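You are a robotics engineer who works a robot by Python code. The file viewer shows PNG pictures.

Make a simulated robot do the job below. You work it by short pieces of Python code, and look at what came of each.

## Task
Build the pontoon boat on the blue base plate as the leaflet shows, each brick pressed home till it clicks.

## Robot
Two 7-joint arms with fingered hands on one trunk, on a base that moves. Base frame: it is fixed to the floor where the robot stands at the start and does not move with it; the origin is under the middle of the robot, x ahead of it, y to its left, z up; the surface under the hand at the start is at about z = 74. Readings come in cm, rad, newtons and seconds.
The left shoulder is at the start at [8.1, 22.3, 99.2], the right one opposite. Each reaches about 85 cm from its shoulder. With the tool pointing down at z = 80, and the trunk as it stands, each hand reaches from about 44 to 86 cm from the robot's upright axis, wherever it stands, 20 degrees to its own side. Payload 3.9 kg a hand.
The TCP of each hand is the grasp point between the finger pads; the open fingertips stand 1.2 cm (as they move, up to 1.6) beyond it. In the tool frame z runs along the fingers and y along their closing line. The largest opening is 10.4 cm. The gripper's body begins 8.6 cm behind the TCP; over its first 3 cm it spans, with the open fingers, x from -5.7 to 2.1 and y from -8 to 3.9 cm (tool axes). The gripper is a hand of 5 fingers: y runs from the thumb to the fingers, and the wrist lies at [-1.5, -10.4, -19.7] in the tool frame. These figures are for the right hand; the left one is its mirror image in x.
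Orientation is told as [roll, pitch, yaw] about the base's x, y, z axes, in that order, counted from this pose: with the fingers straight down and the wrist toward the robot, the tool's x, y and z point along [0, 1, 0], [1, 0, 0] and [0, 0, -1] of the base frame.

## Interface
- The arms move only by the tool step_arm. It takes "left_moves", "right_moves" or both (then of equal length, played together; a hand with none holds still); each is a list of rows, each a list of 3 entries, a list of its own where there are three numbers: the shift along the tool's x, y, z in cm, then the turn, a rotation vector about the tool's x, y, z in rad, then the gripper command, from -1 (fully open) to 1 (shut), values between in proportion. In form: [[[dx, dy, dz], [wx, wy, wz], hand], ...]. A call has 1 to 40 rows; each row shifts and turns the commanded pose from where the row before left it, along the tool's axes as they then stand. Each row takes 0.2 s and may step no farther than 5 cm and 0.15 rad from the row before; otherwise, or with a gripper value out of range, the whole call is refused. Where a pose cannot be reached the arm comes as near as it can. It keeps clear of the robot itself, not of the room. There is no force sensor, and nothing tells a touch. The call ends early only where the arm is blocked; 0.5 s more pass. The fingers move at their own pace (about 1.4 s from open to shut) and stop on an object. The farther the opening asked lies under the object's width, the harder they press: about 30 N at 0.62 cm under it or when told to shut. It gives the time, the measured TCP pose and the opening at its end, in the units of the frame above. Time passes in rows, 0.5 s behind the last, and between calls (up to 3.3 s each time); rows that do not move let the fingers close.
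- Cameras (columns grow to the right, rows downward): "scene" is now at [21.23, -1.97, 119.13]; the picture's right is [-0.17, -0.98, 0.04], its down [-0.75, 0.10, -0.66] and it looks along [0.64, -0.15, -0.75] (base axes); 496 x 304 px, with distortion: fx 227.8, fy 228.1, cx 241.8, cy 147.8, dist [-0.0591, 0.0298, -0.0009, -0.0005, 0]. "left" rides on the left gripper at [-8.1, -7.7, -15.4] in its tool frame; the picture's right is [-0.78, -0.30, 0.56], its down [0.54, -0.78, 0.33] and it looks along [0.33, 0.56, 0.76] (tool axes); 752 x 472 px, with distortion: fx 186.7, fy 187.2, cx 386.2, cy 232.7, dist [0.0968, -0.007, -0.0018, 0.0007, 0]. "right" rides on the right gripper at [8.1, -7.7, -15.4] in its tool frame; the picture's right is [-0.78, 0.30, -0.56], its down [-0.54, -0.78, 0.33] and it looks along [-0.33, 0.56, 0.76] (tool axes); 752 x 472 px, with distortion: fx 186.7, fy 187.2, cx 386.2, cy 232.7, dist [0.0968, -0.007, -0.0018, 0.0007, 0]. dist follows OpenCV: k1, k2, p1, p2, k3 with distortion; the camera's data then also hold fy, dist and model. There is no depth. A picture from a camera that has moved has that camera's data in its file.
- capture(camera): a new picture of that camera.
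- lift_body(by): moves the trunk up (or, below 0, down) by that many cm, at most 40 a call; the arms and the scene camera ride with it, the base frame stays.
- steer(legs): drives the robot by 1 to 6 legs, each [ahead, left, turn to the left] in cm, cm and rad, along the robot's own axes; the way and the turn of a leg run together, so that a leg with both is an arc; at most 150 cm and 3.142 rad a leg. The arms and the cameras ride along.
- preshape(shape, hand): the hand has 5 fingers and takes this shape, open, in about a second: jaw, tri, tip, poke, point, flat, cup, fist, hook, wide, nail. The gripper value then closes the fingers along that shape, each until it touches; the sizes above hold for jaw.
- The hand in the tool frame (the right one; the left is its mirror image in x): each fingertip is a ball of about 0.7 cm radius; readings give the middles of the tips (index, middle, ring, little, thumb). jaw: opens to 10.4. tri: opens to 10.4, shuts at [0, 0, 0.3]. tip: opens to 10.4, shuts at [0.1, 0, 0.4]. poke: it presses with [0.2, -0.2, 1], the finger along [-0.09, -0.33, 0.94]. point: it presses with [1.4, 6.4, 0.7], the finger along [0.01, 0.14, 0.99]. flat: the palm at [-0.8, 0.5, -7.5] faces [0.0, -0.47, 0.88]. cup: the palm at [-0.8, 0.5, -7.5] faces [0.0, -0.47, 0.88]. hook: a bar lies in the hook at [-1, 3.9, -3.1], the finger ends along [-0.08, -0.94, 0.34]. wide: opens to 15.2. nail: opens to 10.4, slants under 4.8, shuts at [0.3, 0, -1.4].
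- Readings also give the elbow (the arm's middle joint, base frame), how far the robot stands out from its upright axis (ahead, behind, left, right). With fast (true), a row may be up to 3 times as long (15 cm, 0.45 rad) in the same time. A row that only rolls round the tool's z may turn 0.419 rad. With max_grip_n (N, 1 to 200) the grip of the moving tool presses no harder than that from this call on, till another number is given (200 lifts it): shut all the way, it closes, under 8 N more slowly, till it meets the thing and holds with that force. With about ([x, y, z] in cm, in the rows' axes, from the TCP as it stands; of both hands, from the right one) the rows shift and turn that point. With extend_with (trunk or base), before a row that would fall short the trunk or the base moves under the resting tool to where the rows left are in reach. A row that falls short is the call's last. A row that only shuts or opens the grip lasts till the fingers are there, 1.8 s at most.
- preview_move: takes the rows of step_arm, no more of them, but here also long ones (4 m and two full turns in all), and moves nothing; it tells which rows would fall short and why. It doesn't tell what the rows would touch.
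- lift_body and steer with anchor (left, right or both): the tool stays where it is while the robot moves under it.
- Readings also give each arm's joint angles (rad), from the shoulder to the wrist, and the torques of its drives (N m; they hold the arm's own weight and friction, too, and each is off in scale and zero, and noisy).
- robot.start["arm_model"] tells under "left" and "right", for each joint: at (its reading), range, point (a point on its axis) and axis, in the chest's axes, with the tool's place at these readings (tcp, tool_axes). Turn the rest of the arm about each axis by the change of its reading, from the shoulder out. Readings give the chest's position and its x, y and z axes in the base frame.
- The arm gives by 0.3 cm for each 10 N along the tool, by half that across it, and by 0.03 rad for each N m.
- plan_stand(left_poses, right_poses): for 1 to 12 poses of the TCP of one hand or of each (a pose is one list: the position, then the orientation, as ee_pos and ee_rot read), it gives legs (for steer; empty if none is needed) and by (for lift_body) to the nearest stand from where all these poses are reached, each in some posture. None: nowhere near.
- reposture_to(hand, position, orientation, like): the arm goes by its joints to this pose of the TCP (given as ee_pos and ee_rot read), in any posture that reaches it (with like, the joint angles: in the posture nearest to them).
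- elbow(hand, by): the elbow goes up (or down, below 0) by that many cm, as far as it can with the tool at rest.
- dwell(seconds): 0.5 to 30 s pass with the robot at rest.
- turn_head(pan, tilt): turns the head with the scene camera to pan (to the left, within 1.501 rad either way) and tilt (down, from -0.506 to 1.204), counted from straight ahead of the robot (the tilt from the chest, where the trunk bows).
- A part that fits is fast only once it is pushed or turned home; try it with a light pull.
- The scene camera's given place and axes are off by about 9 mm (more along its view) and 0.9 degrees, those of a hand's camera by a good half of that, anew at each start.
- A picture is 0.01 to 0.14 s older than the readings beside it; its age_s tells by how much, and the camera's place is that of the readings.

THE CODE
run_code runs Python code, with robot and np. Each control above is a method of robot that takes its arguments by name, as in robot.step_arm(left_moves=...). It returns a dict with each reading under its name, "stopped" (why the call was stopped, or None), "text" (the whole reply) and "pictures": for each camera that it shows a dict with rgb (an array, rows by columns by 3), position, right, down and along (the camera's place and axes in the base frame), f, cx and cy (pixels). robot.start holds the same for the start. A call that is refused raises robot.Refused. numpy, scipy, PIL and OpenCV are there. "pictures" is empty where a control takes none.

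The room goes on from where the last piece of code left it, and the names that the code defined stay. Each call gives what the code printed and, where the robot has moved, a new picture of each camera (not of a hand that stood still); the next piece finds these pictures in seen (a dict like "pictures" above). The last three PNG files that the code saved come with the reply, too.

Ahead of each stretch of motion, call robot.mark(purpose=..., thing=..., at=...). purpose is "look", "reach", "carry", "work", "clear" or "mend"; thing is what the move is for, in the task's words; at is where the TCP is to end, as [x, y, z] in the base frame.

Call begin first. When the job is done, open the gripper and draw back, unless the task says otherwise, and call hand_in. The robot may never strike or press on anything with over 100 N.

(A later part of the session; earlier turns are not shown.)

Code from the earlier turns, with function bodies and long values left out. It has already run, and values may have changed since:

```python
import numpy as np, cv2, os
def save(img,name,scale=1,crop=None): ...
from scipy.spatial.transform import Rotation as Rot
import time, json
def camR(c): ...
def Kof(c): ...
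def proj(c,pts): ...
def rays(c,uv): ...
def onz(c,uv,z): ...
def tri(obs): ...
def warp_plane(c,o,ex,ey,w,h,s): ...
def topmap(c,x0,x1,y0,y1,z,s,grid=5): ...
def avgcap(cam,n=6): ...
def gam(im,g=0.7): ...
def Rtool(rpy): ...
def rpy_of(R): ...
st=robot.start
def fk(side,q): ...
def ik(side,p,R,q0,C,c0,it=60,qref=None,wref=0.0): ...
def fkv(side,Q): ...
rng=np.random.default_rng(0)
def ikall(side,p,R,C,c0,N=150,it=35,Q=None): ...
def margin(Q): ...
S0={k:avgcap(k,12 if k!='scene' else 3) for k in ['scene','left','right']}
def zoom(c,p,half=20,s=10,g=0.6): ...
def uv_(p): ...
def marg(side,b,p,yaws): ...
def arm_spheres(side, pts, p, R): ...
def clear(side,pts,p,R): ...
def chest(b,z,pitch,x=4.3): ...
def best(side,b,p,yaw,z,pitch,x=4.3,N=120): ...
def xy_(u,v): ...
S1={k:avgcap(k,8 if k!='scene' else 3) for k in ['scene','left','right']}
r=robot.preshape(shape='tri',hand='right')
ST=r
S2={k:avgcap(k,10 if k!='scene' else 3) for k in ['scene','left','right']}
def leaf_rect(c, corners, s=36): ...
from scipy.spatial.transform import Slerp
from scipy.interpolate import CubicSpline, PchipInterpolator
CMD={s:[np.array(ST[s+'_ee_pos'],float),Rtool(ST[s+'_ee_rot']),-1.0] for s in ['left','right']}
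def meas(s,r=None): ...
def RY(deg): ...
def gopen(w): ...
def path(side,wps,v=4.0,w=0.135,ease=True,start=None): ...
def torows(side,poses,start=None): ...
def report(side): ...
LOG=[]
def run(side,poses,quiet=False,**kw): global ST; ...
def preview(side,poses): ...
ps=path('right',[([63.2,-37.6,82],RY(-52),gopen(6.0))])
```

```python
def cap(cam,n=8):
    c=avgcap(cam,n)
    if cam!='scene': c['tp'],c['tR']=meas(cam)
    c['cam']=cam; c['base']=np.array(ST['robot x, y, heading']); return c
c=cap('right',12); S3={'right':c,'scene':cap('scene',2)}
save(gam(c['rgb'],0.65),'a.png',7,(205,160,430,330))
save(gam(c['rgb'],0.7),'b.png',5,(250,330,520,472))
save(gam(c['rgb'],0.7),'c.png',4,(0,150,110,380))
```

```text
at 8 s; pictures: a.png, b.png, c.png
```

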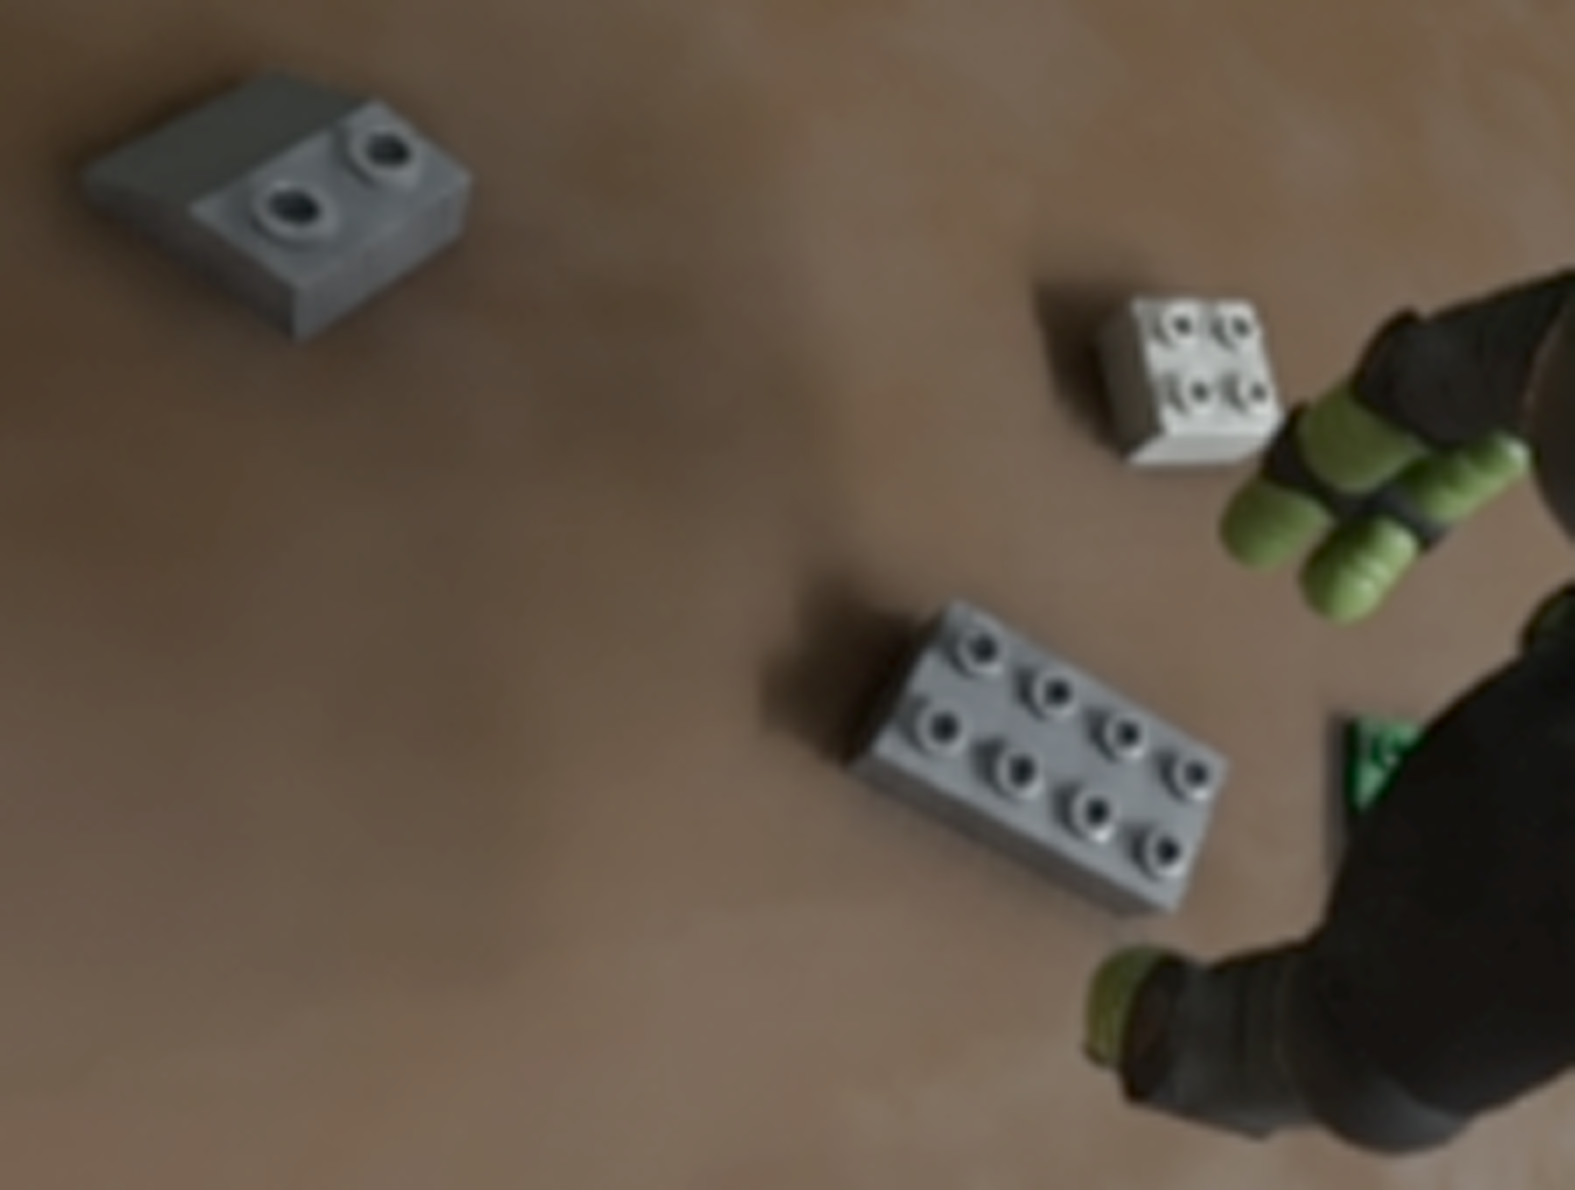

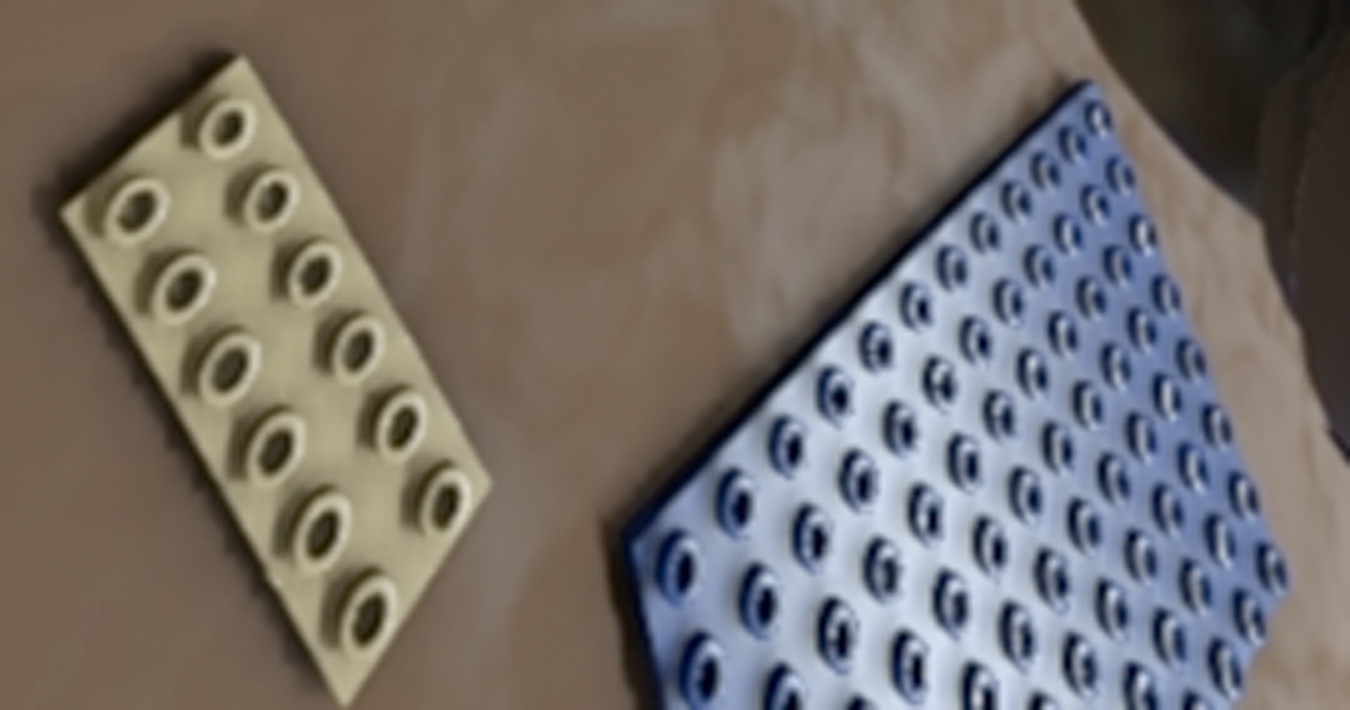

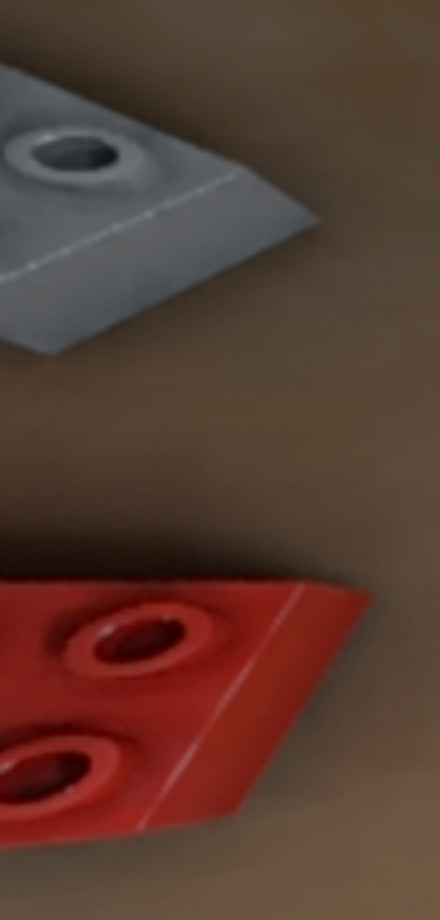

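```python
src=r'''
import numpy as np, cv2
from scipy.spatial.transform import Rotation as Rot
from scipy.optimize import least_squares
from scipy.ndimage import map_coordinates
DIM=dict(hb=1.92,hp=0.64,hbase=0.64,hs=0.42,ri=0.29,ro=0.47,gap=0.015,lip=0.36)
KINDS={'b24':(4,2,'hb'),'b22':(2,2,'hb'),'slope':(2,2,'hb'),'p26':(6,2,'hp'),'p46':(6,4,'hp'),'base':(12,8,'hbase')}
def geom(kind,D=None):
    D=D or DIM
    nx,ny,hk=KINDS[kind];h=D[hk];a=nx*.8-D['gap'];b=ny*.8-D['gap']
    prof=[(-a,0),(a,0),(a,h),(-a,h)] if kind!='slope' else [(-a,0),(a,0),(a,D['lip']),(0,h),(-a,h)]
    n=len(prof);planes=[];edges=[]
    for i in range(n):
        (x0,z0),(x1,z1)=prof[i],prof[(i+1)%n];nn=np.array([z1-z0,0,-(x1-x0)]);nn=nn/np.linalg.norm(nn)
        planes.append((nn,nn@[x0,0,z0]))
    planes+= [(np.array([0,-1.,0]),b),(np.array([0,1.,0]),b)]
    for i in range(n):
        (x0,z0),(x1,z1)=prof[i],prof[(i+1)%n]
        edges.append(([x0,-b,z0],[x0,b,z0],i,(i-1)%n))
        edges.append(([x0,-b,z0],[x1,-b,z1],i,n));edges.append(([x0,b,z0],[x1,b,z1],i,n+1))
    st=np.array([[(i-(nx-1)/2)*1.6,(j-(ny-1)/2)*1.6,h] for i in range(nx if kind!='slope' else 1) for j in range(ny)])
    return dict(N=np.array([p[0] for p in planes]),d=np.array([p[1] for p in planes]),edges=edges,studs=st,h=h,a=a,b=b,nx=nx,ny=ny)
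def samples(kind,D=None,holes=True):
    D=D or DIM
    g=geom(kind,D);g0=geom(kind,DIM);P=[];T=[];F=[];K=[]
    for (p0,p1,f0,f1),e0 in zip(g['edges'],g0['edges']):
        p0=np.array(p0,float);p1=np.array(p1,float);L=np.linalg.norm(np.subtract(e0[1],e0[0]));n=max(1,int(L/0.25))
        for s in (np.arange(n)+.5)/n:
            if min(s,1-s)*L<0.2 and L>0.7: continue
            P.append(p0+s*(p1-p0));T.append((p1-p0)/np.linalg.norm(p1-p0));F.append((f0,f1));K.append(0)
    if holes:
      for c in g['studs']:
        for th in np.arange(8)*np.pi/4+0.2:
            P.append(c+[D['ri']*np.cos(th),D['ri']*np.sin(th),D['hs']]);T.append([-np.sin(th),np.cos(th),0]);F.append((-1,-1));K.append(1)
    return np.array(P),np.array(T),np.array(F),np.array(K)
def hitbody(g,o,d):
    den=d@g['N'].T;num=g['d']-g['N']@o
    with np.errstate(divide='ignore',invalid='ignore'): t=num/den
    t0=np.where(den<0,t,-1e9).max(1);t1=np.where(den>0,t,1e9).min(1)
    return np.where(t0<t1,t0,np.inf)
def hitstuds(g,o,d,pad=0.0):
    best=np.full(len(d),np.inf)
    for z in (g['h']+DIM['hs'],g['h']+DIM['hs']*.66,g['h']+DIM['hs']*.33,g['h']+0.02):
        t=(z-o[2])/d[:,2];q=o[:2]+t[:,None]*d[:,:2]
        s=g['studs'];lo=s[:,:2].min(0);hi=s[:,:2].max(0)
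        c=np.clip(np.round((q-lo)/1.6)*1.6+lo,lo,hi)
        ok=(np.linalg.norm(q-c,axis=1)<DIM['ro']+pad)&(t>0)
        best=np.where(ok,np.minimum(best,t),best)
    return best
def Rz(a): return np.array([[np.cos(a),-np.sin(a),0],[np.sin(a),np.cos(a),0],[0,0,1.]])
def rv(w): return Rot.from_rotvec(w).as_matrix()
def prep(c):
    if 'gx' not in c:
        im=cv2.GaussianBlur(c['rgb'].astype(np.float32),(0,0),0.5)
        c['gx']=cv2.Scharr(im,-1,1,0)/32;c['gy']=cv2.Scharr(im,-1,0,1)/32
def samp(im,uv,cubic=True):
    sh=uv.shape[:-1];u=uv.reshape(-1,2).astype(np.float32);n=len(u);W=1000;m=(n+W-1)//W*W
    uu=np.zeros((m,2),np.float32);uu[:n]=u;uu=uu.reshape(-1,W,2)
    o=cv2.remap(im,uu[...,0],uu[...,1],cv2.INTER_CUBIC if cubic else cv2.INTER_LINEAR)
    return o.reshape((m,)+im.shape[2:])[:n].reshape(sh+im.shape[2:])
'''
open('vis.py','w').write(src); exec(src)
CAL={k:np.zeros(6) for k in ['left','right','scene']}
def cc(c,cal=None):
    x=CAL[c['cam']] if cal is None else cal
    R=camR(c);U,_,Vt=np.linalg.svd(R);R=U@Vt;d=dict(c);d['position']=c['position']+R@x[:3];R2=R@rv(x[3:])
    d['right'],d['down'],d['along']=R2.T;return d
def visible(c,obj,others=(),holes=True):
    kind,p,R=obj;g=geom(kind);P,T,F,K=samples(kind,holes=holes);o=R.T@(c['position']-p)
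    dv=P-o;dist=np.linalg.norm(dv,axis=1);dv=dv/dist[:,None]
    fr=(g['N']@o-g['d'])/np.linalg.norm(o)
    v=(K==1)|(fr[F[:,0]]>0.02)|(fr[F[:,1]]>0.02)
    v&=(K==1)|(hitstuds(g,o,dv,0.08)>dist-0.05)
    Pw=P@R.T+p;dw=dv@R.T
    for k2,p2,R2 in others:
        g2=geom(k2);o2=R2.T@(c['position']-p2);d2=dw@R2
        v&=(hitbody(g2,o2,d2)>dist-0.08)
        if k2!='base': v&=(hitstuds(g2,o2,d2,0.05)>dist-0.08)
    uv=proj(c,Pw);H,W=c['rgb'].shape[:2]
    v&=(uv[:,0]>4)&(uv[:,0]<W-5)&(uv[:,1]>4)&(uv[:,1]<H-5)
    if c.get('mask') is not None:
        ui=np.clip(np.round(uv).astype(int),0,[W-1,H-1]);v&=~c['mask'][ui[:,1],ui[:,0]]
    idx=np.where(v)[0]
    return idx,P[idx],T[idx],K[idx]
def normals(c,Pw,Tw):
    uv=proj(c,Pw);t=proj(c,Pw+0.02*Tw)-uv;t/=np.linalg.norm(t,axis=1)[:,None]+1e-9
    return uv,np.c_[t[:,1],-t[:,0]]
def gscore(c,uv,n,K,sgn):
    g=samp(c['gx'],uv)*n[...,:1]+samp(c['gy'],uv)*n[...,1:]
    mag=np.sqrt((g*g).mean(-1));lum=g.mean(-1)*sgn
    return np.where(K==1,np.maximum(lum,0),mag)
def holesign(c,obj,P,K,uv,n):
    # sign that makes n point outward from hole centre
    kind,p,R=obj;s=geom(kind)['studs'];lo=s[:,:2].min(0)
    cen=P.copy();cen[:,:2]=np.round((P[:,:2]-lo)/1.6)*1.6+lo
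    return np.sign(((uv-proj(c,cen@R.T+p))*n).sum(1))
def match(c,obj,others=(),rad=2.0,holes=True,thr=1.5):
    prep(c);idx,P,T,K=visible(c,obj,others,holes);kind,p,R=obj
    if len(idx)==0: return None
    uv,n=normals(c,P@R.T+p,T@R.T);sg=holesign(c,obj,P,K,uv,n)
    s=np.arange(-rad,rad+.01,0.25)
    G=gscore(c,uv[:,None]+s[None,:,None]*n[:,None],n[:,None],K[:,None],sg[:,None])
    pk=np.zeros_like(G,bool);pk[:,1:-1]=(G[:,1:-1]>=G[:,:-2])&(G[:,1:-1]>G[:,2:])
    Gw=np.where(pk,G*np.exp(-0.5*(s/(rad*0.7))**2),0);j=np.clip(Gw.argmax(1),1,len(s)-2);i=np.arange(len(j))
    a,b,d=G[i,j-1],G[i,j],G[i,j+1];off=s[j]+0.25*np.clip(0.5*(a-d)/(a-2*b+d-1e-9),-1,1)
    ok=(Gw.max(1)>0)&(b>thr)
    w=np.minimum(b/6,1)*np.where(K==1,0.6,1)
    return dict(idx=idx[ok],P=P[ok],K=K[ok],uv=(uv+off[:,None]*n)[ok],n=n[ok],w=w[ok],off=off[ok],nvis=len(idx))
def coarse(c,obj,others=(),r=1.2,ra=10,step=0.15,sa=2.5,holes=True):
    prep(c);kind,p,R=obj;best=(-1,None);idx,P,T,K=visible(c,obj,others,holes)
    if len(idx)<8: return obj,0
    if len(idx)>300: k=rng.choice(len(idx),300,replace=False);P,T,K=P[k],T[k],K[k]
    d=np.arange(-r,r+1e-6,step);dd=np.stack(np.meshgrid(d,d,[0.]),-1).reshape(-1,3)
    for a in np.radians(np.arange(-ra,ra+.01,sa)):
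        R2=Rz(a)@R;Pw=P@R2.T+p;uv,n=normals(c,Pw,T@R2.T);sg=holesign(c,(kind,p,R2),P,K,uv,n)
        U=proj(c,Pw[None]+dd[:,None]);S=np.sqrt(gscore(c,U,n[None],K[None],sg[None])).mean(1)
        j=S.argmax()
        if S[j]>best[0]:best=(S[j],(kind,p+dd[j],R2))
    return best[1],best[0]
def overlay(c,objs,s=8,pad=12,g=0.65,others=(),roi=None,maxw=1100):
    pts=[]
    for i,o in enumerate(objs):
        idx,P,T,K=visible(c,o,list(others)+[b for j,b in enumerate(objs) if j!=i]);pts.append(proj(c,P@o[2].T+o[1]))
    A=np.vstack(pts)
    if roi is None: lo=np.floor(A.min(0)-pad);hi=np.ceil(A.max(0)+pad)
    else: lo=np.array(roi[:2],float);hi=np.array(roi[2:],float)
    s=min(s,maxw/(hi-lo).max())
    im=gam(cv2.warpAffine(c['rgb'],np.array([[s,0,-lo[0]*s],[0,s,-lo[1]*s]]),tuple(((hi-lo)*s).astype(int)),flags=cv2.INTER_CUBIC),g).copy()
    for k,a in enumerate(pts):
        for u in a: cv2.circle(im,tuple(np.round((u-lo)*s*4).astype(int)),4,[(255,0,255),(0,255,255),(255,255,0)][k%3],-1,cv2.LINE_AA,2)
    return im
def tile(ims,h=None):
    h=h or max(i.shape[0] for i in ims)
    return np.hstack([cv2.resize(i,(int(i.shape[1]*h/i.shape[0]),h),interpolation=cv2.INTER_AREA) for i in ims])
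def O(kind,x,y,deg,z=None): return (kind,np.array([x,y,ZT if z is None else z],float),Rz(np.radians(deg)))
def oyaw(o): return np.degrees(np.arctan2(o[2][1,0],o[2][0,0]))
ZT=74.0
OB={'base':O('base',40,-41,-99),'gA':O('b24',63.2,-37.6,39),'s1':O('slope',76,-30,34),'t1':O('p26',55,-28.4,7),'w1':O('b22',69.3,-44,-12),
'gB':O('b24',78,-17.5,36),'r24':O('b24',70,-16.3,60),'gC':O('b24',70.3,-7.5,2),'r1':O('b22',56.5,-19,-10),'gr':O('p46',56.3,-47,58),'lg':O('b24',43,-21.5,-98)}
for S in (S0,S1,S2):
    for k in S: S[k]['cam']=k
c=cc(S3['right']);ims=[]
for k in ['gA','s1','t1','w1','base']:
    o,s_=coarse(c,OB[k]);print(k,o[1],oyaw(o),s_);ims.append(overlay(c,[o]))
save(tile(ims[:4],380),'a.png');save(ims[4],'b.png')
```

```text
gA [ 64.1 -37.6  74. ] 39.0 3.4994752474064246
s1 [ 76.9  -30.45  74.  ] 29.00000000000001 2.387724162844051
t1 [ 55.45 -28.7   74.  ] 9.5 4.694969936267778
w1 [ 70.2 -44.6  74. ] -17.0 4.132597615627837
base [ 40.45 -40.85  74.  ] -99.0 3.771600312260748
at 8 s; pictures: a.png, b.png
```

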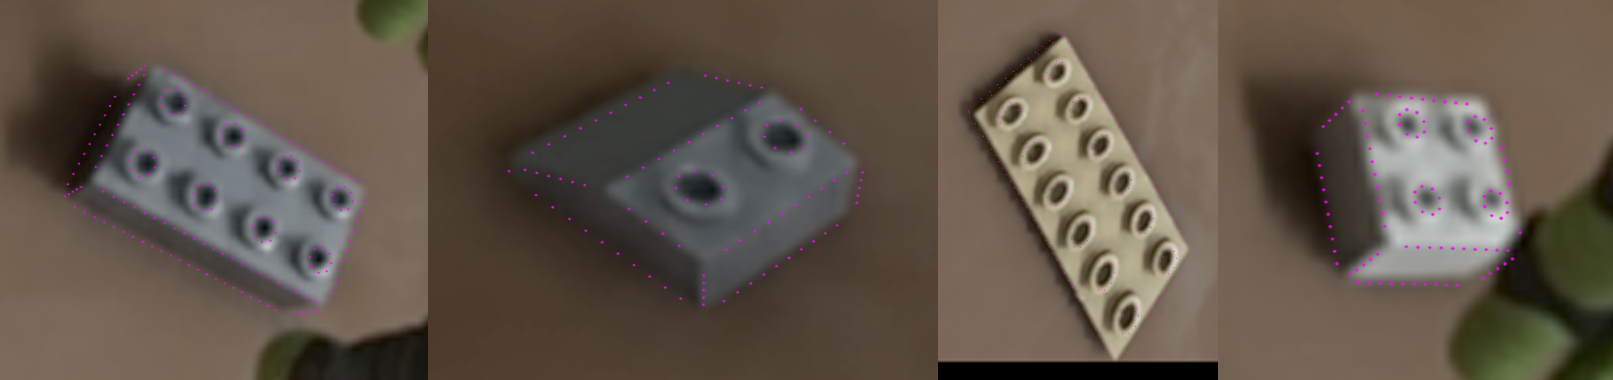

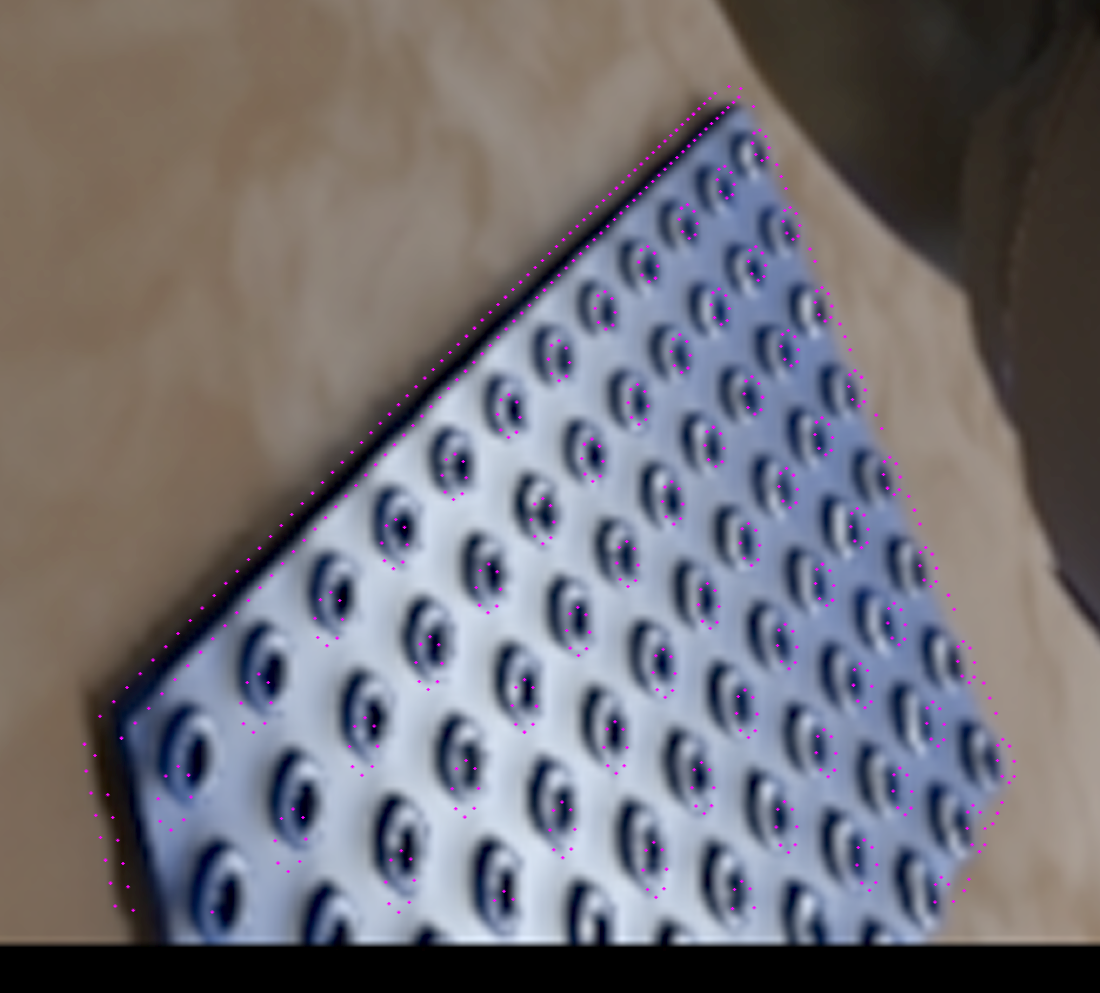

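```python
def icp(c,obj,others=(),free=(0,1,5),prior=None,rads=(3,2,1.5,1.2),holes=True,frame=None,p0=None):
    """refine pose; free: indexes of (x,y,z,rx,ry,rz) in 'frame' axes; prior sd for each of six"""
    kind,p,R=obj;Fm=np.eye(3) if frame is None else frame;free=list(free);X=np.zeros(6)
    sd=np.array(prior if prior is not None else [5,5,5,1,1,1.])
    def ap(x): return (kind,p+Fm@x[:3],rv(Fm@x[3:])@R)
    m=None
    for rad in rads:
        m=match(c,ap(X),others,rad,holes)
        if m is None or len(m['w'])<8: return obj,None
        def res(y):
            x=X.copy();x[free]=y;o=ap(x)
            return np.r_[((proj(c,m['P']@o[2].T+o[1])-m['uv'])*m['n']).sum(1)*m['w'],0.6*y/sd[free]]
        s=least_squares(res,X[free],loss='soft_l1' if rad>1.6 else 'cauchy',f_scale=0.4);X[free]=s.x
    rr=s.fun[:len(m['w'])]/m['w'];m['rms']=float(np.sqrt(np.average(np.minimum(rr**2,1),weights=m['w']**2)));m['X']=X
    m['sd']=np.sqrt(np.diag(np.linalg.inv(s.jac.T@s.jac)))*0.6
    return ap(X),m
def handmask(c,side,tips=None):
    # static mask: hand body by capsules in the tool frame
    pass
DIM.update(hb=1.8,hbase=0.32,hp=0.6,hs=0.36)
c=cc(S3['right'])
LO={}
for k in ['gA','s1','t1','w1','base']:
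    o,_=coarse(c,OB[k]);o,m=icp(c,o,free=range(6),prior=[5,5,1,.02,.02,1],rads=(4,3,3,2,1.5,1.2));LO[k]=o
    print(k,np.round(o[1],2),np.round(oyaw(o),1),np.round(m['X'][3:5],3),m['rms'],len(m['w']),m['nvis'])
save(tile([overlay(c,[LO[k]]) for k in ['gA','s1','t1','w1']],380),'a.png');save(overlay(c,[LO['base']],maxw=800),'b.png')
```

```text
gA [ 64.1  -37.87  73.51] 38.8 [ 0.024 -0.004] 0.29828558185380466 158 178
s1 [ 77.01 -30.37  73.94] 29.9 [ 0.041 -0.007] 0.2711034800086329 88 97
t1 [ 55.17 -28.77  73.37] 9.0 [ 0.008 -0.007] 0.32296362935848394 198 201
w1 [ 70.43 -45.05  73.53] -14.5 [-0.022 -0.004] 0.33571213068407696 98 104
base [ 40.07 -41.23  73.92] -100.4 [ 0.017 -0.003] 0.40330659228374527 585 690
at 8 s; pictures: a.png, b.png
```

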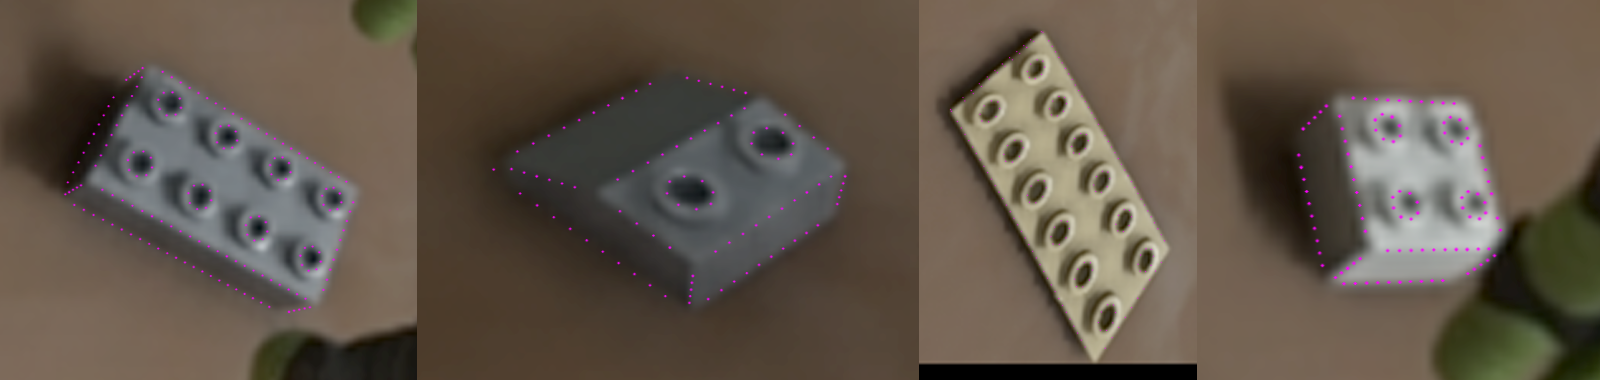

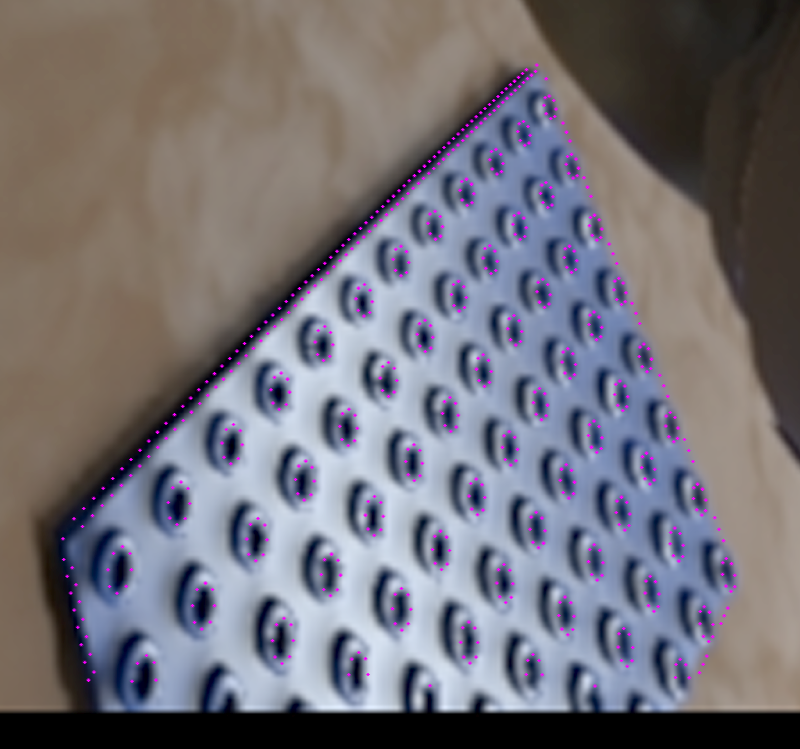

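```python
NOMC={'right':dict(position=np.array([8.1,-7.7,-15.4]),right=np.array([-0.7776,0.296,-0.555]),down=np.array([-0.535,-0.778,0.333]),along=np.array([-0.333,0.555,0.762]))}
def handmask(c,tips,pad=0.12):
    side=c['cam'];m=1 if side=='right' else -1;k=cc(c);tp,tR=c['tp'],c['tR'];T=np.array(tips,float)
    M=np.zeros(c['rgb'].shape[:2],np.uint8)
    def chain(pts,rs):
        for a,b,ra,rb in zip(pts[:-1],pts[1:],rs[:-1],rs[1:]):
            for s in np.linspace(0,1,14):
                q=tp+tR@(np.array(a)*(1-s)+np.array(b)*s);r_=ra*(1-s)+rb*s+pad
                d=q-k['position'];D=np.linalg.norm(d);d/=D;e1=np.cross(d,[0.3,0.5,0.8]);e1/=np.linalg.norm(e1);e2=np.cross(d,e1)
                th=np.arange(16)*np.pi/8
                u=proj(k,q+r_*(np.cos(th)[:,None]*e1+np.sin(th)[:,None]*e2))
                if u.min()>-2000: cv2.fillConvexPoly(M,np.round(u*16).astype(np.int32),1,cv2.LINE_8,4)
    th=T[4]
    chain([th,th+[0,-0.25,-2.0],[th[0],th[1]*0.6-2.6,-5],[0,-4,-9]],[0.72,0.85,1.3,2.0])
    for f in T[:4]:
        if f[2]>-3: chain([f,f+[0,1.2,-1.7],[f[0],min(f[1]+2.8,6.4),-4],[f[0],3.5,-8]],[0.68,0.8,1.0,1.4])
    chain([[-1.2*m,1,-8],[-1.5*m,-4,-13],[-1.5*m,-10.4,-19.7]],[3,3.3,4])
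    return M>0
def cap(cam,n=8):
    c=avgcap(cam,n);c['cam']=cam; c['base']=np.array(ST['robot x, y, heading']);c['t']=ST['time_s']
    if cam!='scene':
        c['tp'],c['tR']=meas(cam);c['tips']=np.array(ST[cam+'_fingertips']);c['mask']=handmask(c,c['tips'])
    return c
c=S3['right'];c['tips']=np.array(ST['right_fingertips']);c['mask']=handmask(c,c['tips'])
# tool pose for earlier pictures from the camera's own place
for side,ref,rr_ in [('right',S0['right'],st),('left',S0['left'],st)]:
    tp,tR=meas(side,rr_);Rc=tR.T@camR(ref);pc=tR.T@(ref['position']-tp);print(side,pc,Rc.T)
    for S in (S0,S1,S2):
        k=S[side];k['tR']=camR(k)@np.linalg.inv(Rc);k['tp']=k['position']-k['tR']@pc;k['tips']=np.array(st[side+'_fingertips']);k['mask']=handmask(k,k['tips'])
def showmask(c,roi=(330,170,500,360),s=4):
    im=gam(cv2.resize(c['rgb'][roi[1]:roi[3],roi[0]:roi[2]],None,fx=s,fy=s,interpolation=cv2.INTER_CUBIC),0.55).copy()
    m=cv2.resize(c['mask'][roi[1]:roi[3],roi[0]:roi[2]].astype(np.uint8),None,fx=s,fy=s,interpolation=cv2.INTER_NEAREST)
    cv2.drawContours(im,cv2.findContours(m,cv2.RETR_LIST,cv2.CHAIN_APPROX_NONE)[0],-1,(255,0,255),1)
    for t_ in c['tips']:
        u=(proj(cc(c),c['tp']+c['tR']@t_)-roi[:2]+.5)*s;cv2.circle(im,tuple(u.astype(int)),3,(255,255,0),-1)
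    return im
save(np.hstack([showmask(S3['right']),showmask(S0['right'])]),'a.png')
```

```text
right [  8.13488754  -7.80622441 -15.2337607 ] [[-0.77679849  0.29665641 -0.55565471]
 [-0.53452127 -0.77713384  0.33243162]
 [-0.33321507  0.55516449  0.76203509]]
left [ -8.10587251  -7.7299515  -15.51852057] [[-0.77562426 -0.29746682  0.55664761]
 [ 0.53646407 -0.77536032  0.33324912]
 [ 0.33251114  0.55716512  0.76090976]]
at 8 s; pictures: a.png
```

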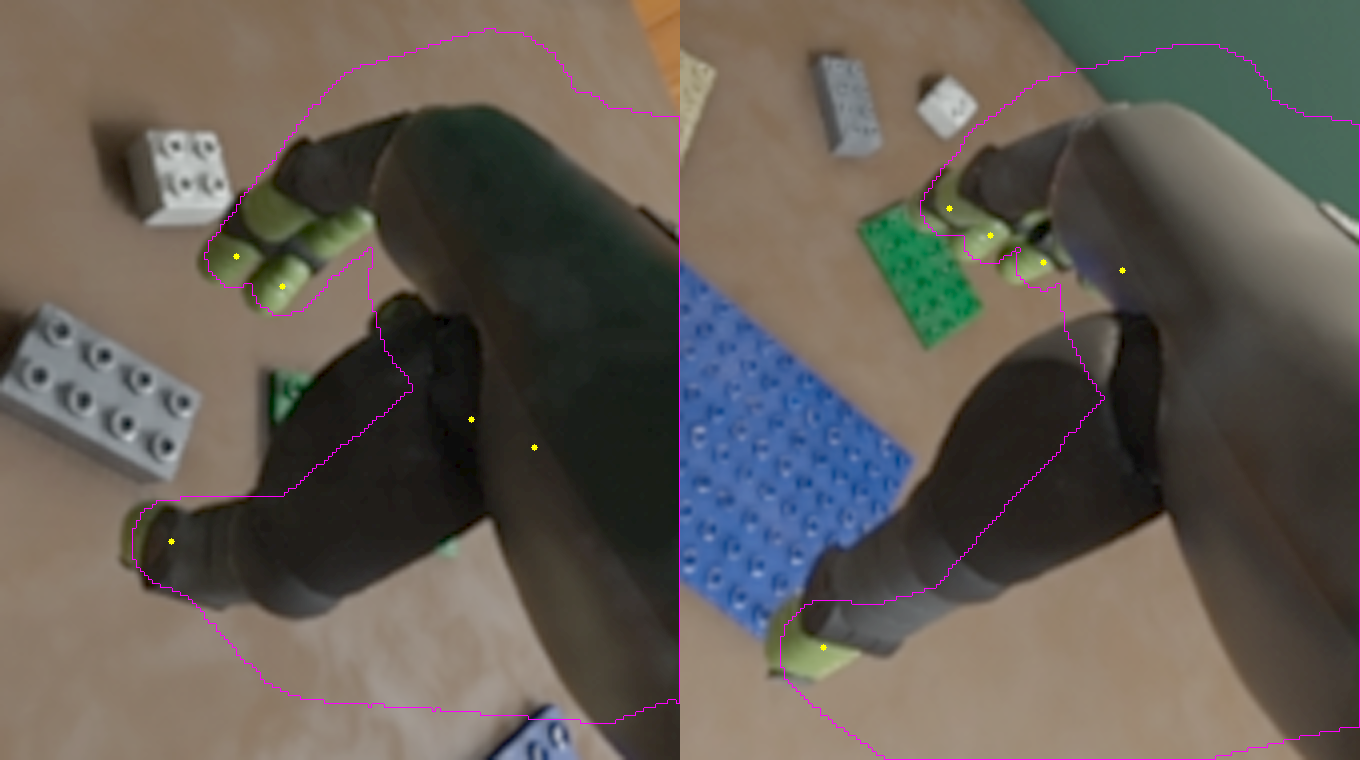

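```python
def totool(c,uv,x=0.0):
    k=cc(c);o=c['tR'].T@(k['position']-c['tp']);d=rays(k,[uv])[0]@c['tR'];return np.round(o+d*(x-o[0])/d[0],2)
for c,pp in [(S3['right'],[(200,555),(300,550),(380,450),(450,400),(290,200),(320,175),(420,160)]),(S0['right'],[(850-680,600),(960-680,530),(1040-680,440),(1120-680,400),(1000-680,180),(1100-680,160)])]:
    print([totool(c,(330+a/4+2,170+b/4-1),0.0 if b>300 else 0.8).tolist() for a,b in pp])
for c in [S3['right']]:
    print(c['tR'].T@(c['position']-c['tp']),Rot.from_matrix(c['tR'].T@camR(c)).as_rotvec())
print(Rot.from_matrix(meas('right',st)[1].T@camR(S0['right'])).as_rotvec())
```

```text
[[0.0, -4.22, -1.6], [0.0, -4.23, -4.74], [0.0, -2.64, -6.24], [-0.0, -1.99, -7.6], [0.8, 4.58, -2.07], [0.8, 4.85, -3.15], [0.8, 3.19, -6.72]]
[[0.0, -4.96, -0.63], [0.0, -3.72, -3.74], [0.0, -2.21, -5.42], [0.0, -1.77, -7.14], [0.8, 4.96, -2.87], [0.8, 3.49, -6.43]]
[  7.98903602  -7.8816681  -15.34659283] [-0.67168534  0.67247348  2.50818131]
[-0.6720768   0.67111977  2.50727172]
at 8 s; pictures: none, as the robot has not moved
```

```python
def handmask(c,tips,pad=0.1):
    side=c['cam'];m=1 if side=='right' else -1;k=cc(c);tp,tR=c['tp'],c['tR'];T=np.array(tips,float)
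    M=np.zeros(c['rgb'].shape[:2],np.uint8)
    def chain(pts,rs):
        for a,b,ra,rb in zip(pts[:-1],pts[1:],rs[:-1],rs[1:]):
            for s in np.linspace(0,1,14):
                q=tp+tR@(np.array(a)*(1-s)+np.array(b)*s);r_=ra*(1-s)+rb*s+pad
                d=q-k['position'];D=np.linalg.norm(d);d/=D;e1=np.cross(d,[0.3,0.5,0.8]);e1/=np.linalg.norm(e1);e2=np.cross(d,e1)
                th=np.arange(16)*np.pi/8
                u=proj(k,q+r_*(np.cos(th)[:,None]*e1+np.sin(th)[:,None]*e2))
                if u.min()>-2000: cv2.fillConvexPoly(M,np.round(u*16).astype(np.int32),1,cv2.LINE_8,4)
    th=T[4];y=th[1]
    f=lambda v: np.interp(-y,[0.8,2.3,3.9,6],v)
    chain([th,[0,f([-2.0,-3.2,-4.25,-5.0]),f([-1.2,-1.4,-1.6,-0.8])],[0,f([-3.6,-4.1,-4.2,-3.7]),f([-4.2,-4.5,-4.6,-3.7])],[0,f([-2.7,-2.8,-2.7,-2.2]),-6],[0,-2,-7.5]],[0.75,0.85,1.0,1.4,1.4])
    for t_ in T[:4]:
        if t_[2]>-3: chain([t_,[t_[0],t_[1]*.6+2.4,-2.2],[t_[0],t_[1]*.35+3.5,-3.3],[t_[0],3.3,-6.6]],[0.7,0.8,0.9,1.0])
    chain([[-1.2*m,0.5,-7.5],[-1.5*m,-4,-13],[-1.5*m,-10.4,-19.7]],[2.6,3.0,4])
    return M>0
def bundle(views,OBJ,use,fitdim=(),rad=2.0,local=None,verbose=True,fixcal=()):
    """views: list of dict; use: list of lists of object names"""
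    global ZT
    ms=[]
    for vi,(c,names) in enumerate(zip(views,use)):
        k=cc(c,CAL[c['cam']]+c.get('dx',0))
        for n in names:
            o=OBJ[n]
            if local:
                o,_=coarse(k,o,r=local,ra=3,sa=3,step=0.2,holes=c.get('holes',True));o,m=icp(k,o,free=(0,1,2,5),prior=[3,3,.5,1,1,.03],rads=(2.5,2,1.5),holes=c.get('holes',True))
            else: m=match(k,o,(),rad,holes=c.get('holes',True))
            if m is not None and len(m['w'])>15: ms.append((vi,n,m))
    names=sorted({n for _,n,_ in ms});cams=[k for k in ['left','right','scene'] if k not in fixcal]
    x0=np.r_[np.concatenate([CAL[k] for k in cams]) if cams else [],ZT,[DIM[k] for k in fitdim],np.concatenate([[OBJ[n][1][0],OBJ[n][1][1],np.radians(oyaw(OBJ[n]))] for n in names]),np.concatenate([c.get('dx',np.zeros(6)) for c in views])]
    nc=6*len(cams);i1=nc+1+len(fitdim);i2=i1+3*len(names)
    # linear dependence of samples on dims
    dP={}
    for kind in {OBJ[n][0] for n in names}:
        P0=samples(kind)[0];dP[kind]=[(samples(kind,{**DIM,k:DIM[k]+0.01})[0]-P0)/0.01 for k in fitdim]
    d0=np.array([DIM[k] for k in fitdim])
    def res(x):
        cal={**CAL,**{k:x[6*i:6*i+6] for i,k in enumerate(cams)}};ks=[cc(c,cal[c['cam']]+x[i2+6*i:i2+6*i+6]) for i,c in enumerate(views)];out=[]
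        for vi,n,m in ms:
            j=i1+3*names.index(n);P=m['P'].copy()
            for a,dd in zip(x[nc+1:i1]-d0,dP[OBJ[n][0]]): P+=a*dd[m['idx']]
            Pw=P@Rz(x[j+2]).T+[x[j],x[j+1],x[nc]]
            e=((proj(ks[vi],Pw)-m['uv'])*m['n']).sum(1)*m['w'];out.append(np.sign(e)*np.sqrt(2*0.25*(np.sqrt(1+e*e/0.25)-1))*min(1,np.sqrt(60/len(e)))*1.0)
        for k in cams: out.append(cal[k]/(np.r_[[.35]*3,[.006]*3]*(1.7 if k=='scene' else 1))*0.6)
        out.append((x[i2:].reshape(-1,6)/np.r_[[.1]*3,[.003]*3]).ravel()*0.6)
        return np.concatenate(out)
    s=least_squares(res,x0,x_scale='jac',max_nfev=15);x=s.x
    sd=np.sqrt(np.diag(np.linalg.inv(s.jac.T@s.jac)))*0.6
    for i,k in enumerate(cams): CAL[k]=x[6*i:6*i+6].copy()
    ZT=x[nc]
    for k,v in zip(fitdim,x[nc+1:i1]): DIM[k]=float(v)
    for j,n in enumerate(names): OBJ[n]=O(OBJ[n][0],x[i1+3*j],x[i1+3*j+1],np.degrees(x[i1+3*j+2]))
    for i,c in enumerate(views): c['dx']=x[i2+6*i:i2+6*i+6].copy()
    if verbose:
        for i,k in enumerate(cams): print(k,np.round(CAL[k],3),'sd',np.round(sd[6*i:6*i+6],3))
        print('ZT',round(ZT,2),round(sd[nc],2),{k:round(v,3) for k,v in DIM.items()},'cost',s.cost)
        for c in views: print(c['cam'],np.round(c['dx'],3))
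        print({n:(np.round(OBJ[n][1][:2],2).tolist(),round(oyaw(OBJ[n]),1)) for n in names})
ZT=73.7
OB.update({k:O(v[0],v[1][0],v[1][1],oyaw(v)) for k,v in LO.items()})
for S in (S0,S1,S2,S3):
    for k in S:
        if k!='scene': S[k]['mask']=handmask(S[k],S[k]['tips'])
VW=[S0['right'],S1['right'],S2['right'],S3['right'],S0['left'],S1['left'],S2['left'],S0['scene'],S1['scene'],S2['scene']]
near=['base','gA','t1','w1','r1','lg']
US=[near+['r24','gB'],near+['r24','gr'],near+['r24','gr'],['base','gA','t1','w1','s1'],['gA','t1','w1','r1','lg','gB','s1'],['gA','t1','w1','r1','lg','gB','r24','s1'],['w1','r1','gB','r24','gC','s1'],near+['gr'],near+['gr'],['base','gA','t1','w1','lg','gr']]
for c in VW:
    if c['cam']=='scene' or c is VW[1]: c['holes']=False
t=time.time();bundle(VW,OB,US,local=1.6);print(time.time()-t)
```

```text
left [ 0.349  0.026  0.146 -0.    -0.005  0.006] sd [0.189 0.187 0.214 0.003 0.002 0.003]
right [ 0.37   0.199 -0.491  0.001  0.002 -0.   ] sd [0.175 0.173 0.195 0.002 0.002 0.003]
scene [ 0.607  0.419  0.31  -0.004  0.009  0.003] sd [0.202 0.233 0.22  0.002 0.003 0.003]
ZT 74.05 0.23 {'hb': 1.8, 'hp': 0.6, 'hbase': 0.32, 'hs': 0.36, 'ri': 0.29, 'ro': 0.47, 'gap': 0.015, 'lip': 0.36} cost 261.3971799595233
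right [ 0.015 -0.01  -0.041  0.     0.002 -0.001]
right [-0.02   0.018 -0.024 -0.001 -0.001  0.   ]
right [ 0.111 -0.079  0.02  -0.002  0.    -0.   ]
right [-0.076  0.087  0.006  0.002 -0.002  0.001]
left [ 0.026  0.029 -0.035 -0.    -0.     0.001]
left [ 0.017 -0.006  0.057  0.    -0.001  0.001]
left [-0.014 -0.021 -0.01  -0.     0.     0.   ]
scene [-0.033 -0.028 -0.019  0.001  0.    -0.   ]
scene [ 0.017  0.023  0.044 -0.001  0.    -0.   ]
scene [ 0.033  0.017 -0.016 -0.001  0.001  0.001]
{'base': ([39.49, -41.26], np.float64(-100.2)), 'gA': ([63.72, -37.74], np.float64(38.4)), 'gB': ([78.33, -17.79], np.float64(36.9)), 'gC': ([70.66, -7.69], np.float64(1.8)), 'gr': ([56.35, -47.45], np.float64(57.6)), 'lg': ([42.74, -22.08], np.float64(-101.7)), 'r1': ([56.63, -19.16], np.float64(-15.4)), 'r24': ([70.08, -16.61], np.float64(59.9)), 's1': ([76.84, -30.32], np.float64(29.5)), 't1': ([54.89, -28.62], np.float64(9.0)), 'w1': ([70.06, -44.89], np.float64(-14.3))}
11.90719985961914
at 8 s; pictures: none, as the robot has not moved
```

```python
for i in range(3): bundle(VW,OB,US,fitdim=('hb','hp','hbase','hs','ri','lip'),rad=1.5,verbose=i==2)
c=S3['right'];k=cc(c,CAL['right']+c['dx'])
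save(tile([overlay(k,[OB[n]]) for n in ['gA','s1','t1','w1']],380),'a.png')
c['mask']=handmask(c,c['tips'])
save(np.hstack([showmask(S3['right'],(345,200,445,340),6),showmask(S0['right'],(345,200,445,340),6)]),'b.png')
```

```text
left [ 0.4    0.076  0.106  0.002 -0.003  0.004] sd [0.189 0.187 0.214 0.003 0.002 0.003]
right [ 0.441  0.153 -0.543  0.001  0.004 -0.001] sd [0.175 0.174 0.195 0.002 0.002 0.003]
scene [ 0.484  0.428  0.487 -0.003  0.013 -0.   ] sd [0.204 0.234 0.22  0.002 0.003 0.003]
ZT 74.33 0.23 {'hb': 1.741, 'hp': 0.275, 'hbase': 0.182, 'hs': 0.514, 'ri': 0.239, 'ro': 0.47, 'gap': 0.015, 'lip': 0.506} cost 191.82347000605208
right [ 0.089 -0.021 -0.067 -0.     0.001 -0.002]
right [-0.016 -0.007 -0.031 -0.002 -0.001  0.   ]
right [ 0.033 -0.036  0.034 -0.002  0.001  0.001]
right [-0.07   0.077  0.019  0.004  0.    -0.   ]
left [ 0.023  0.038 -0.033  0.001 -0.     0.   ]
left [-0.001 -0.005  0.06   0.    -0.001  0.001]
left [ 0.011 -0.027 -0.018 -0.     0.     0.   ]
scene [ 0.002 -0.058 -0.012  0.001  0.001  0.   ]
scene [ 0.003  0.027  0.076 -0.001 -0.    -0.001]
scene [ 0.009  0.043 -0.05  -0.001  0.     0.   ]
{'base': ([39.53, -41.43], np.float64(-100.2)), 'gA': ([63.69, -37.83], np.float64(38.4)), 'gB': ([78.22, -17.93], np.float64(36.9)), 'gC': ([70.56, -7.86], np.float64(1.9)), 'gr': ([56.41, -47.58], np.float64(57.6)), 'lg': ([42.76, -22.17], np.float64(-101.8)), 'r1': ([56.6, -19.27], np.float64(-15.4)), 'r24': ([70.01, -16.76], np.float64(59.9)), 's1': ([76.74, -30.42], np.float64(29.7)), 't1': ([54.9, -28.8], np.float64(9.0)), 'w1': ([70.01, -44.96], np.float64(-14.4))}
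at 8 s; pictures: a.png, b.png
```

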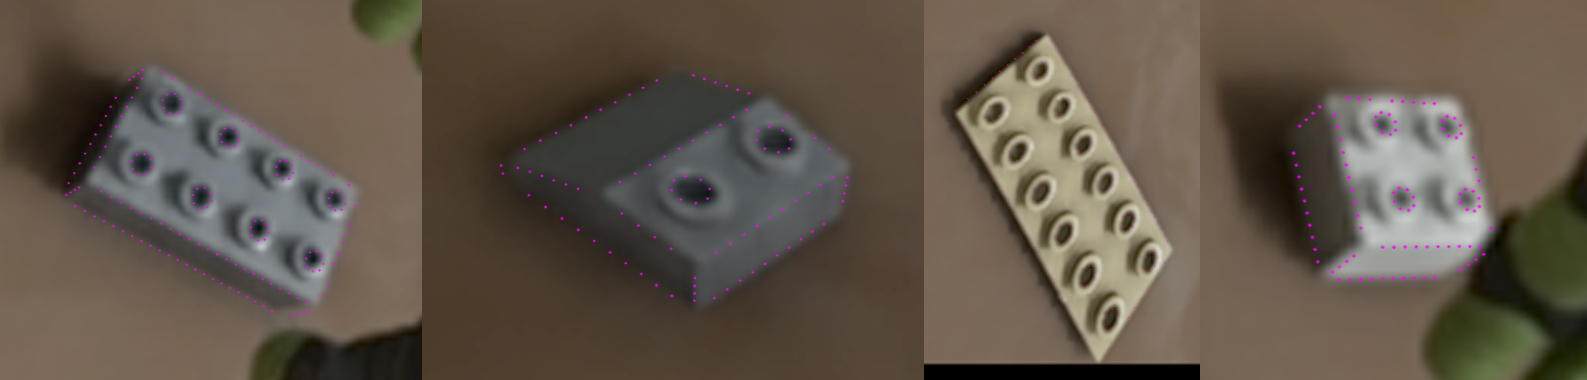

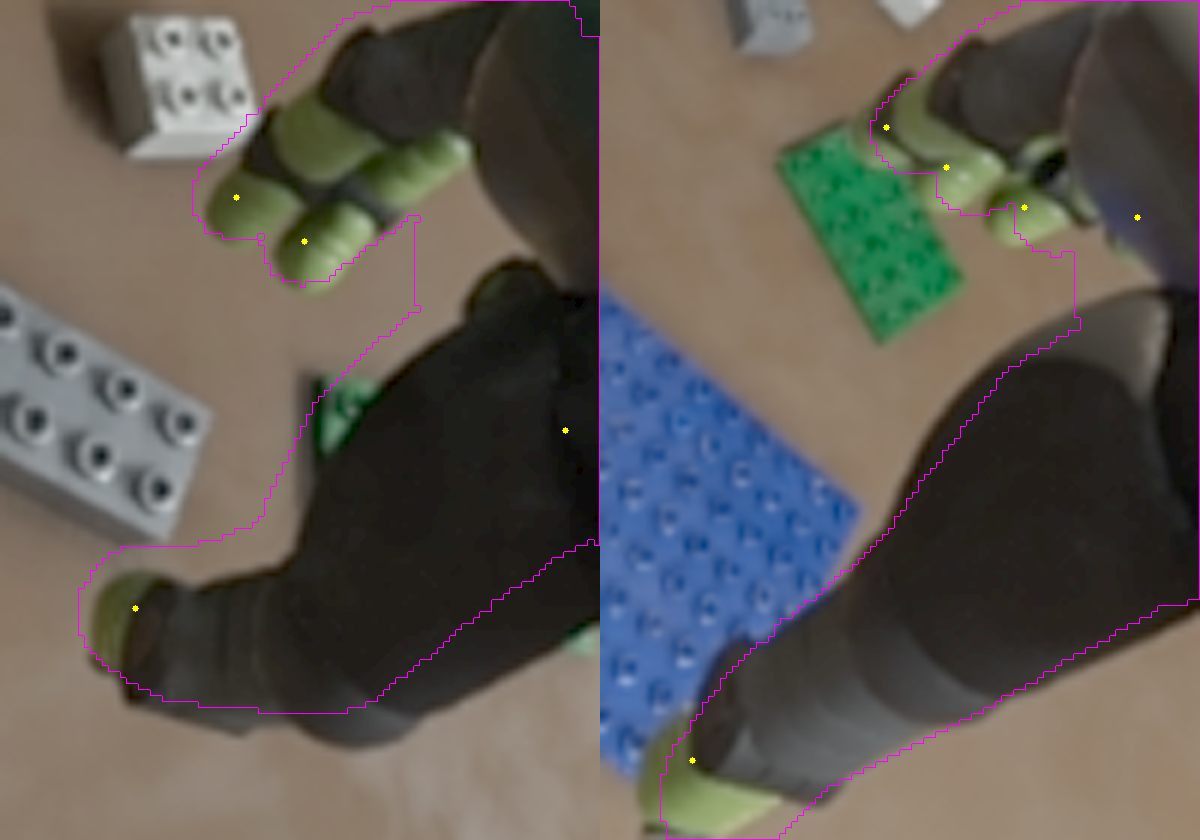

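```python
DIM.update(hb=1.92,hp=0.64,hbase=0.3,hs=0.42,ri=0.25,lip=0.45)
MOUNT={}
for side,m_ in [('right',1),('left',-1)]:
    Rc=Rot.from_rotvec([-0.6719,0.6718,2.5077]).as_matrix()
    if m_<0: Rc=np.diag([-1,1,1])@Rc@np.diag([-1,1,1])
    MOUNT[side]=(np.array([8.1*m_,-7.7,-15.4]),Rc)
print(MOUNT['left'][1].T)
def settool(c):
    pc,Rc=MOUNT[c['cam']];U,_,Vt=np.linalg.svd(camR(c));c['tR']=U@Vt@Rc.T;c['tp']=c['position']-c['tR']@pc
    c['mask']=handmask(c,c['tips'])
ALLV=[]
def cap(cam,n=8):
    c=avgcap(cam,n);c['cam']=cam; c['base']=np.array(ST['robot x, y, heading']);c['t']=ST['time_s']
    if cam!='scene':
        c['tips']=np.array(ST[cam+'_fingertips']);c['ee']=meas(cam);c['cmd']=[np.copy(a) for a in CMD[cam]];settool(c)
    ALLV.append(c);return c
for c in VW:
    if c['cam']!='scene': settool(c)
def intool(c,o): return c['tR'].T@(o[1]-c['tp']),c['tR'].T@o[2]
ZT=74.1
c=S3['right'];k=cc(c)
o,m=icp(k,O('b24',63.7,-37.8,38.4));print(o[1],oyaw(o),m['rms'])
d=o[1]-c['tp'];print('tool',c['tp'],np.degrees(rpy_of(c['tR'])),'d',d)
dyaw=oyaw(o)-90-np.degrees(rpy_of(c['tR'])[2]);Rg=RY(-52+dyaw)
pg=CMD['right'][0]+d+[0,0,1.75]+Rg@[0,0.1,0];print(pg,dyaw)
robot.mark(purpose='reach',thing='grey 2x4 brick',at=pg.tolist())
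run('right',path('right',[(pg+[0,0,2.5],Rg,gopen(5.4)),(pg,Rg,gopen(5.0))],v=2.5))
c=cap('right');o2,m=icp(cc(c),o);print(o2[1],oyaw(o2),m['rms'],intool(c,o2)[0],c['tp'])
save(np.hstack([overlay(cc(c),[o2],roi=(340,220,440,320),s=6),showmask(c,(340,220,440,320),6)]),'a.png')
```

```text
[[-0.77705391 -0.29607551  0.55545163]
 [ 0.53410097 -0.77708934  0.33296893]
 [ 0.3330516   0.55540206  0.76197453]]
[ 63.69243713 -37.92171308  74.1       ] 38.53920143954592 0.25322392235633623
tool [ 62.94577734 -37.43674481  81.89712141] [-3.12037945e-02  2.03806802e-01 -5.16442950e+01] d [ 0.74665979 -0.48496827 -7.79712141]
[ 64.008478   -38.16357177  75.95287859] 0.18349645853028562
right t 9.5 pos [ 64.03 -38.11  75.9 ] rpy [  0.06   0.17 -51.74] err [ 0.02  0.05 -0.05] [0.003 0.001 0.001] w 4.94 q [-1.136, 2.41, 0.489, 1.593, 0.986, -0.817, 2.019] el [36.37, -37.92, 117.22]
[ 63.77618056 -38.09629294  74.1       ] 38.385673317596854 0.20033168516776628 [-0.07983786 -0.06108045  1.92211153] [ 63.88040765 -38.10012995  76.02191041]
at 9 s; pictures: scene, right, a.png
```

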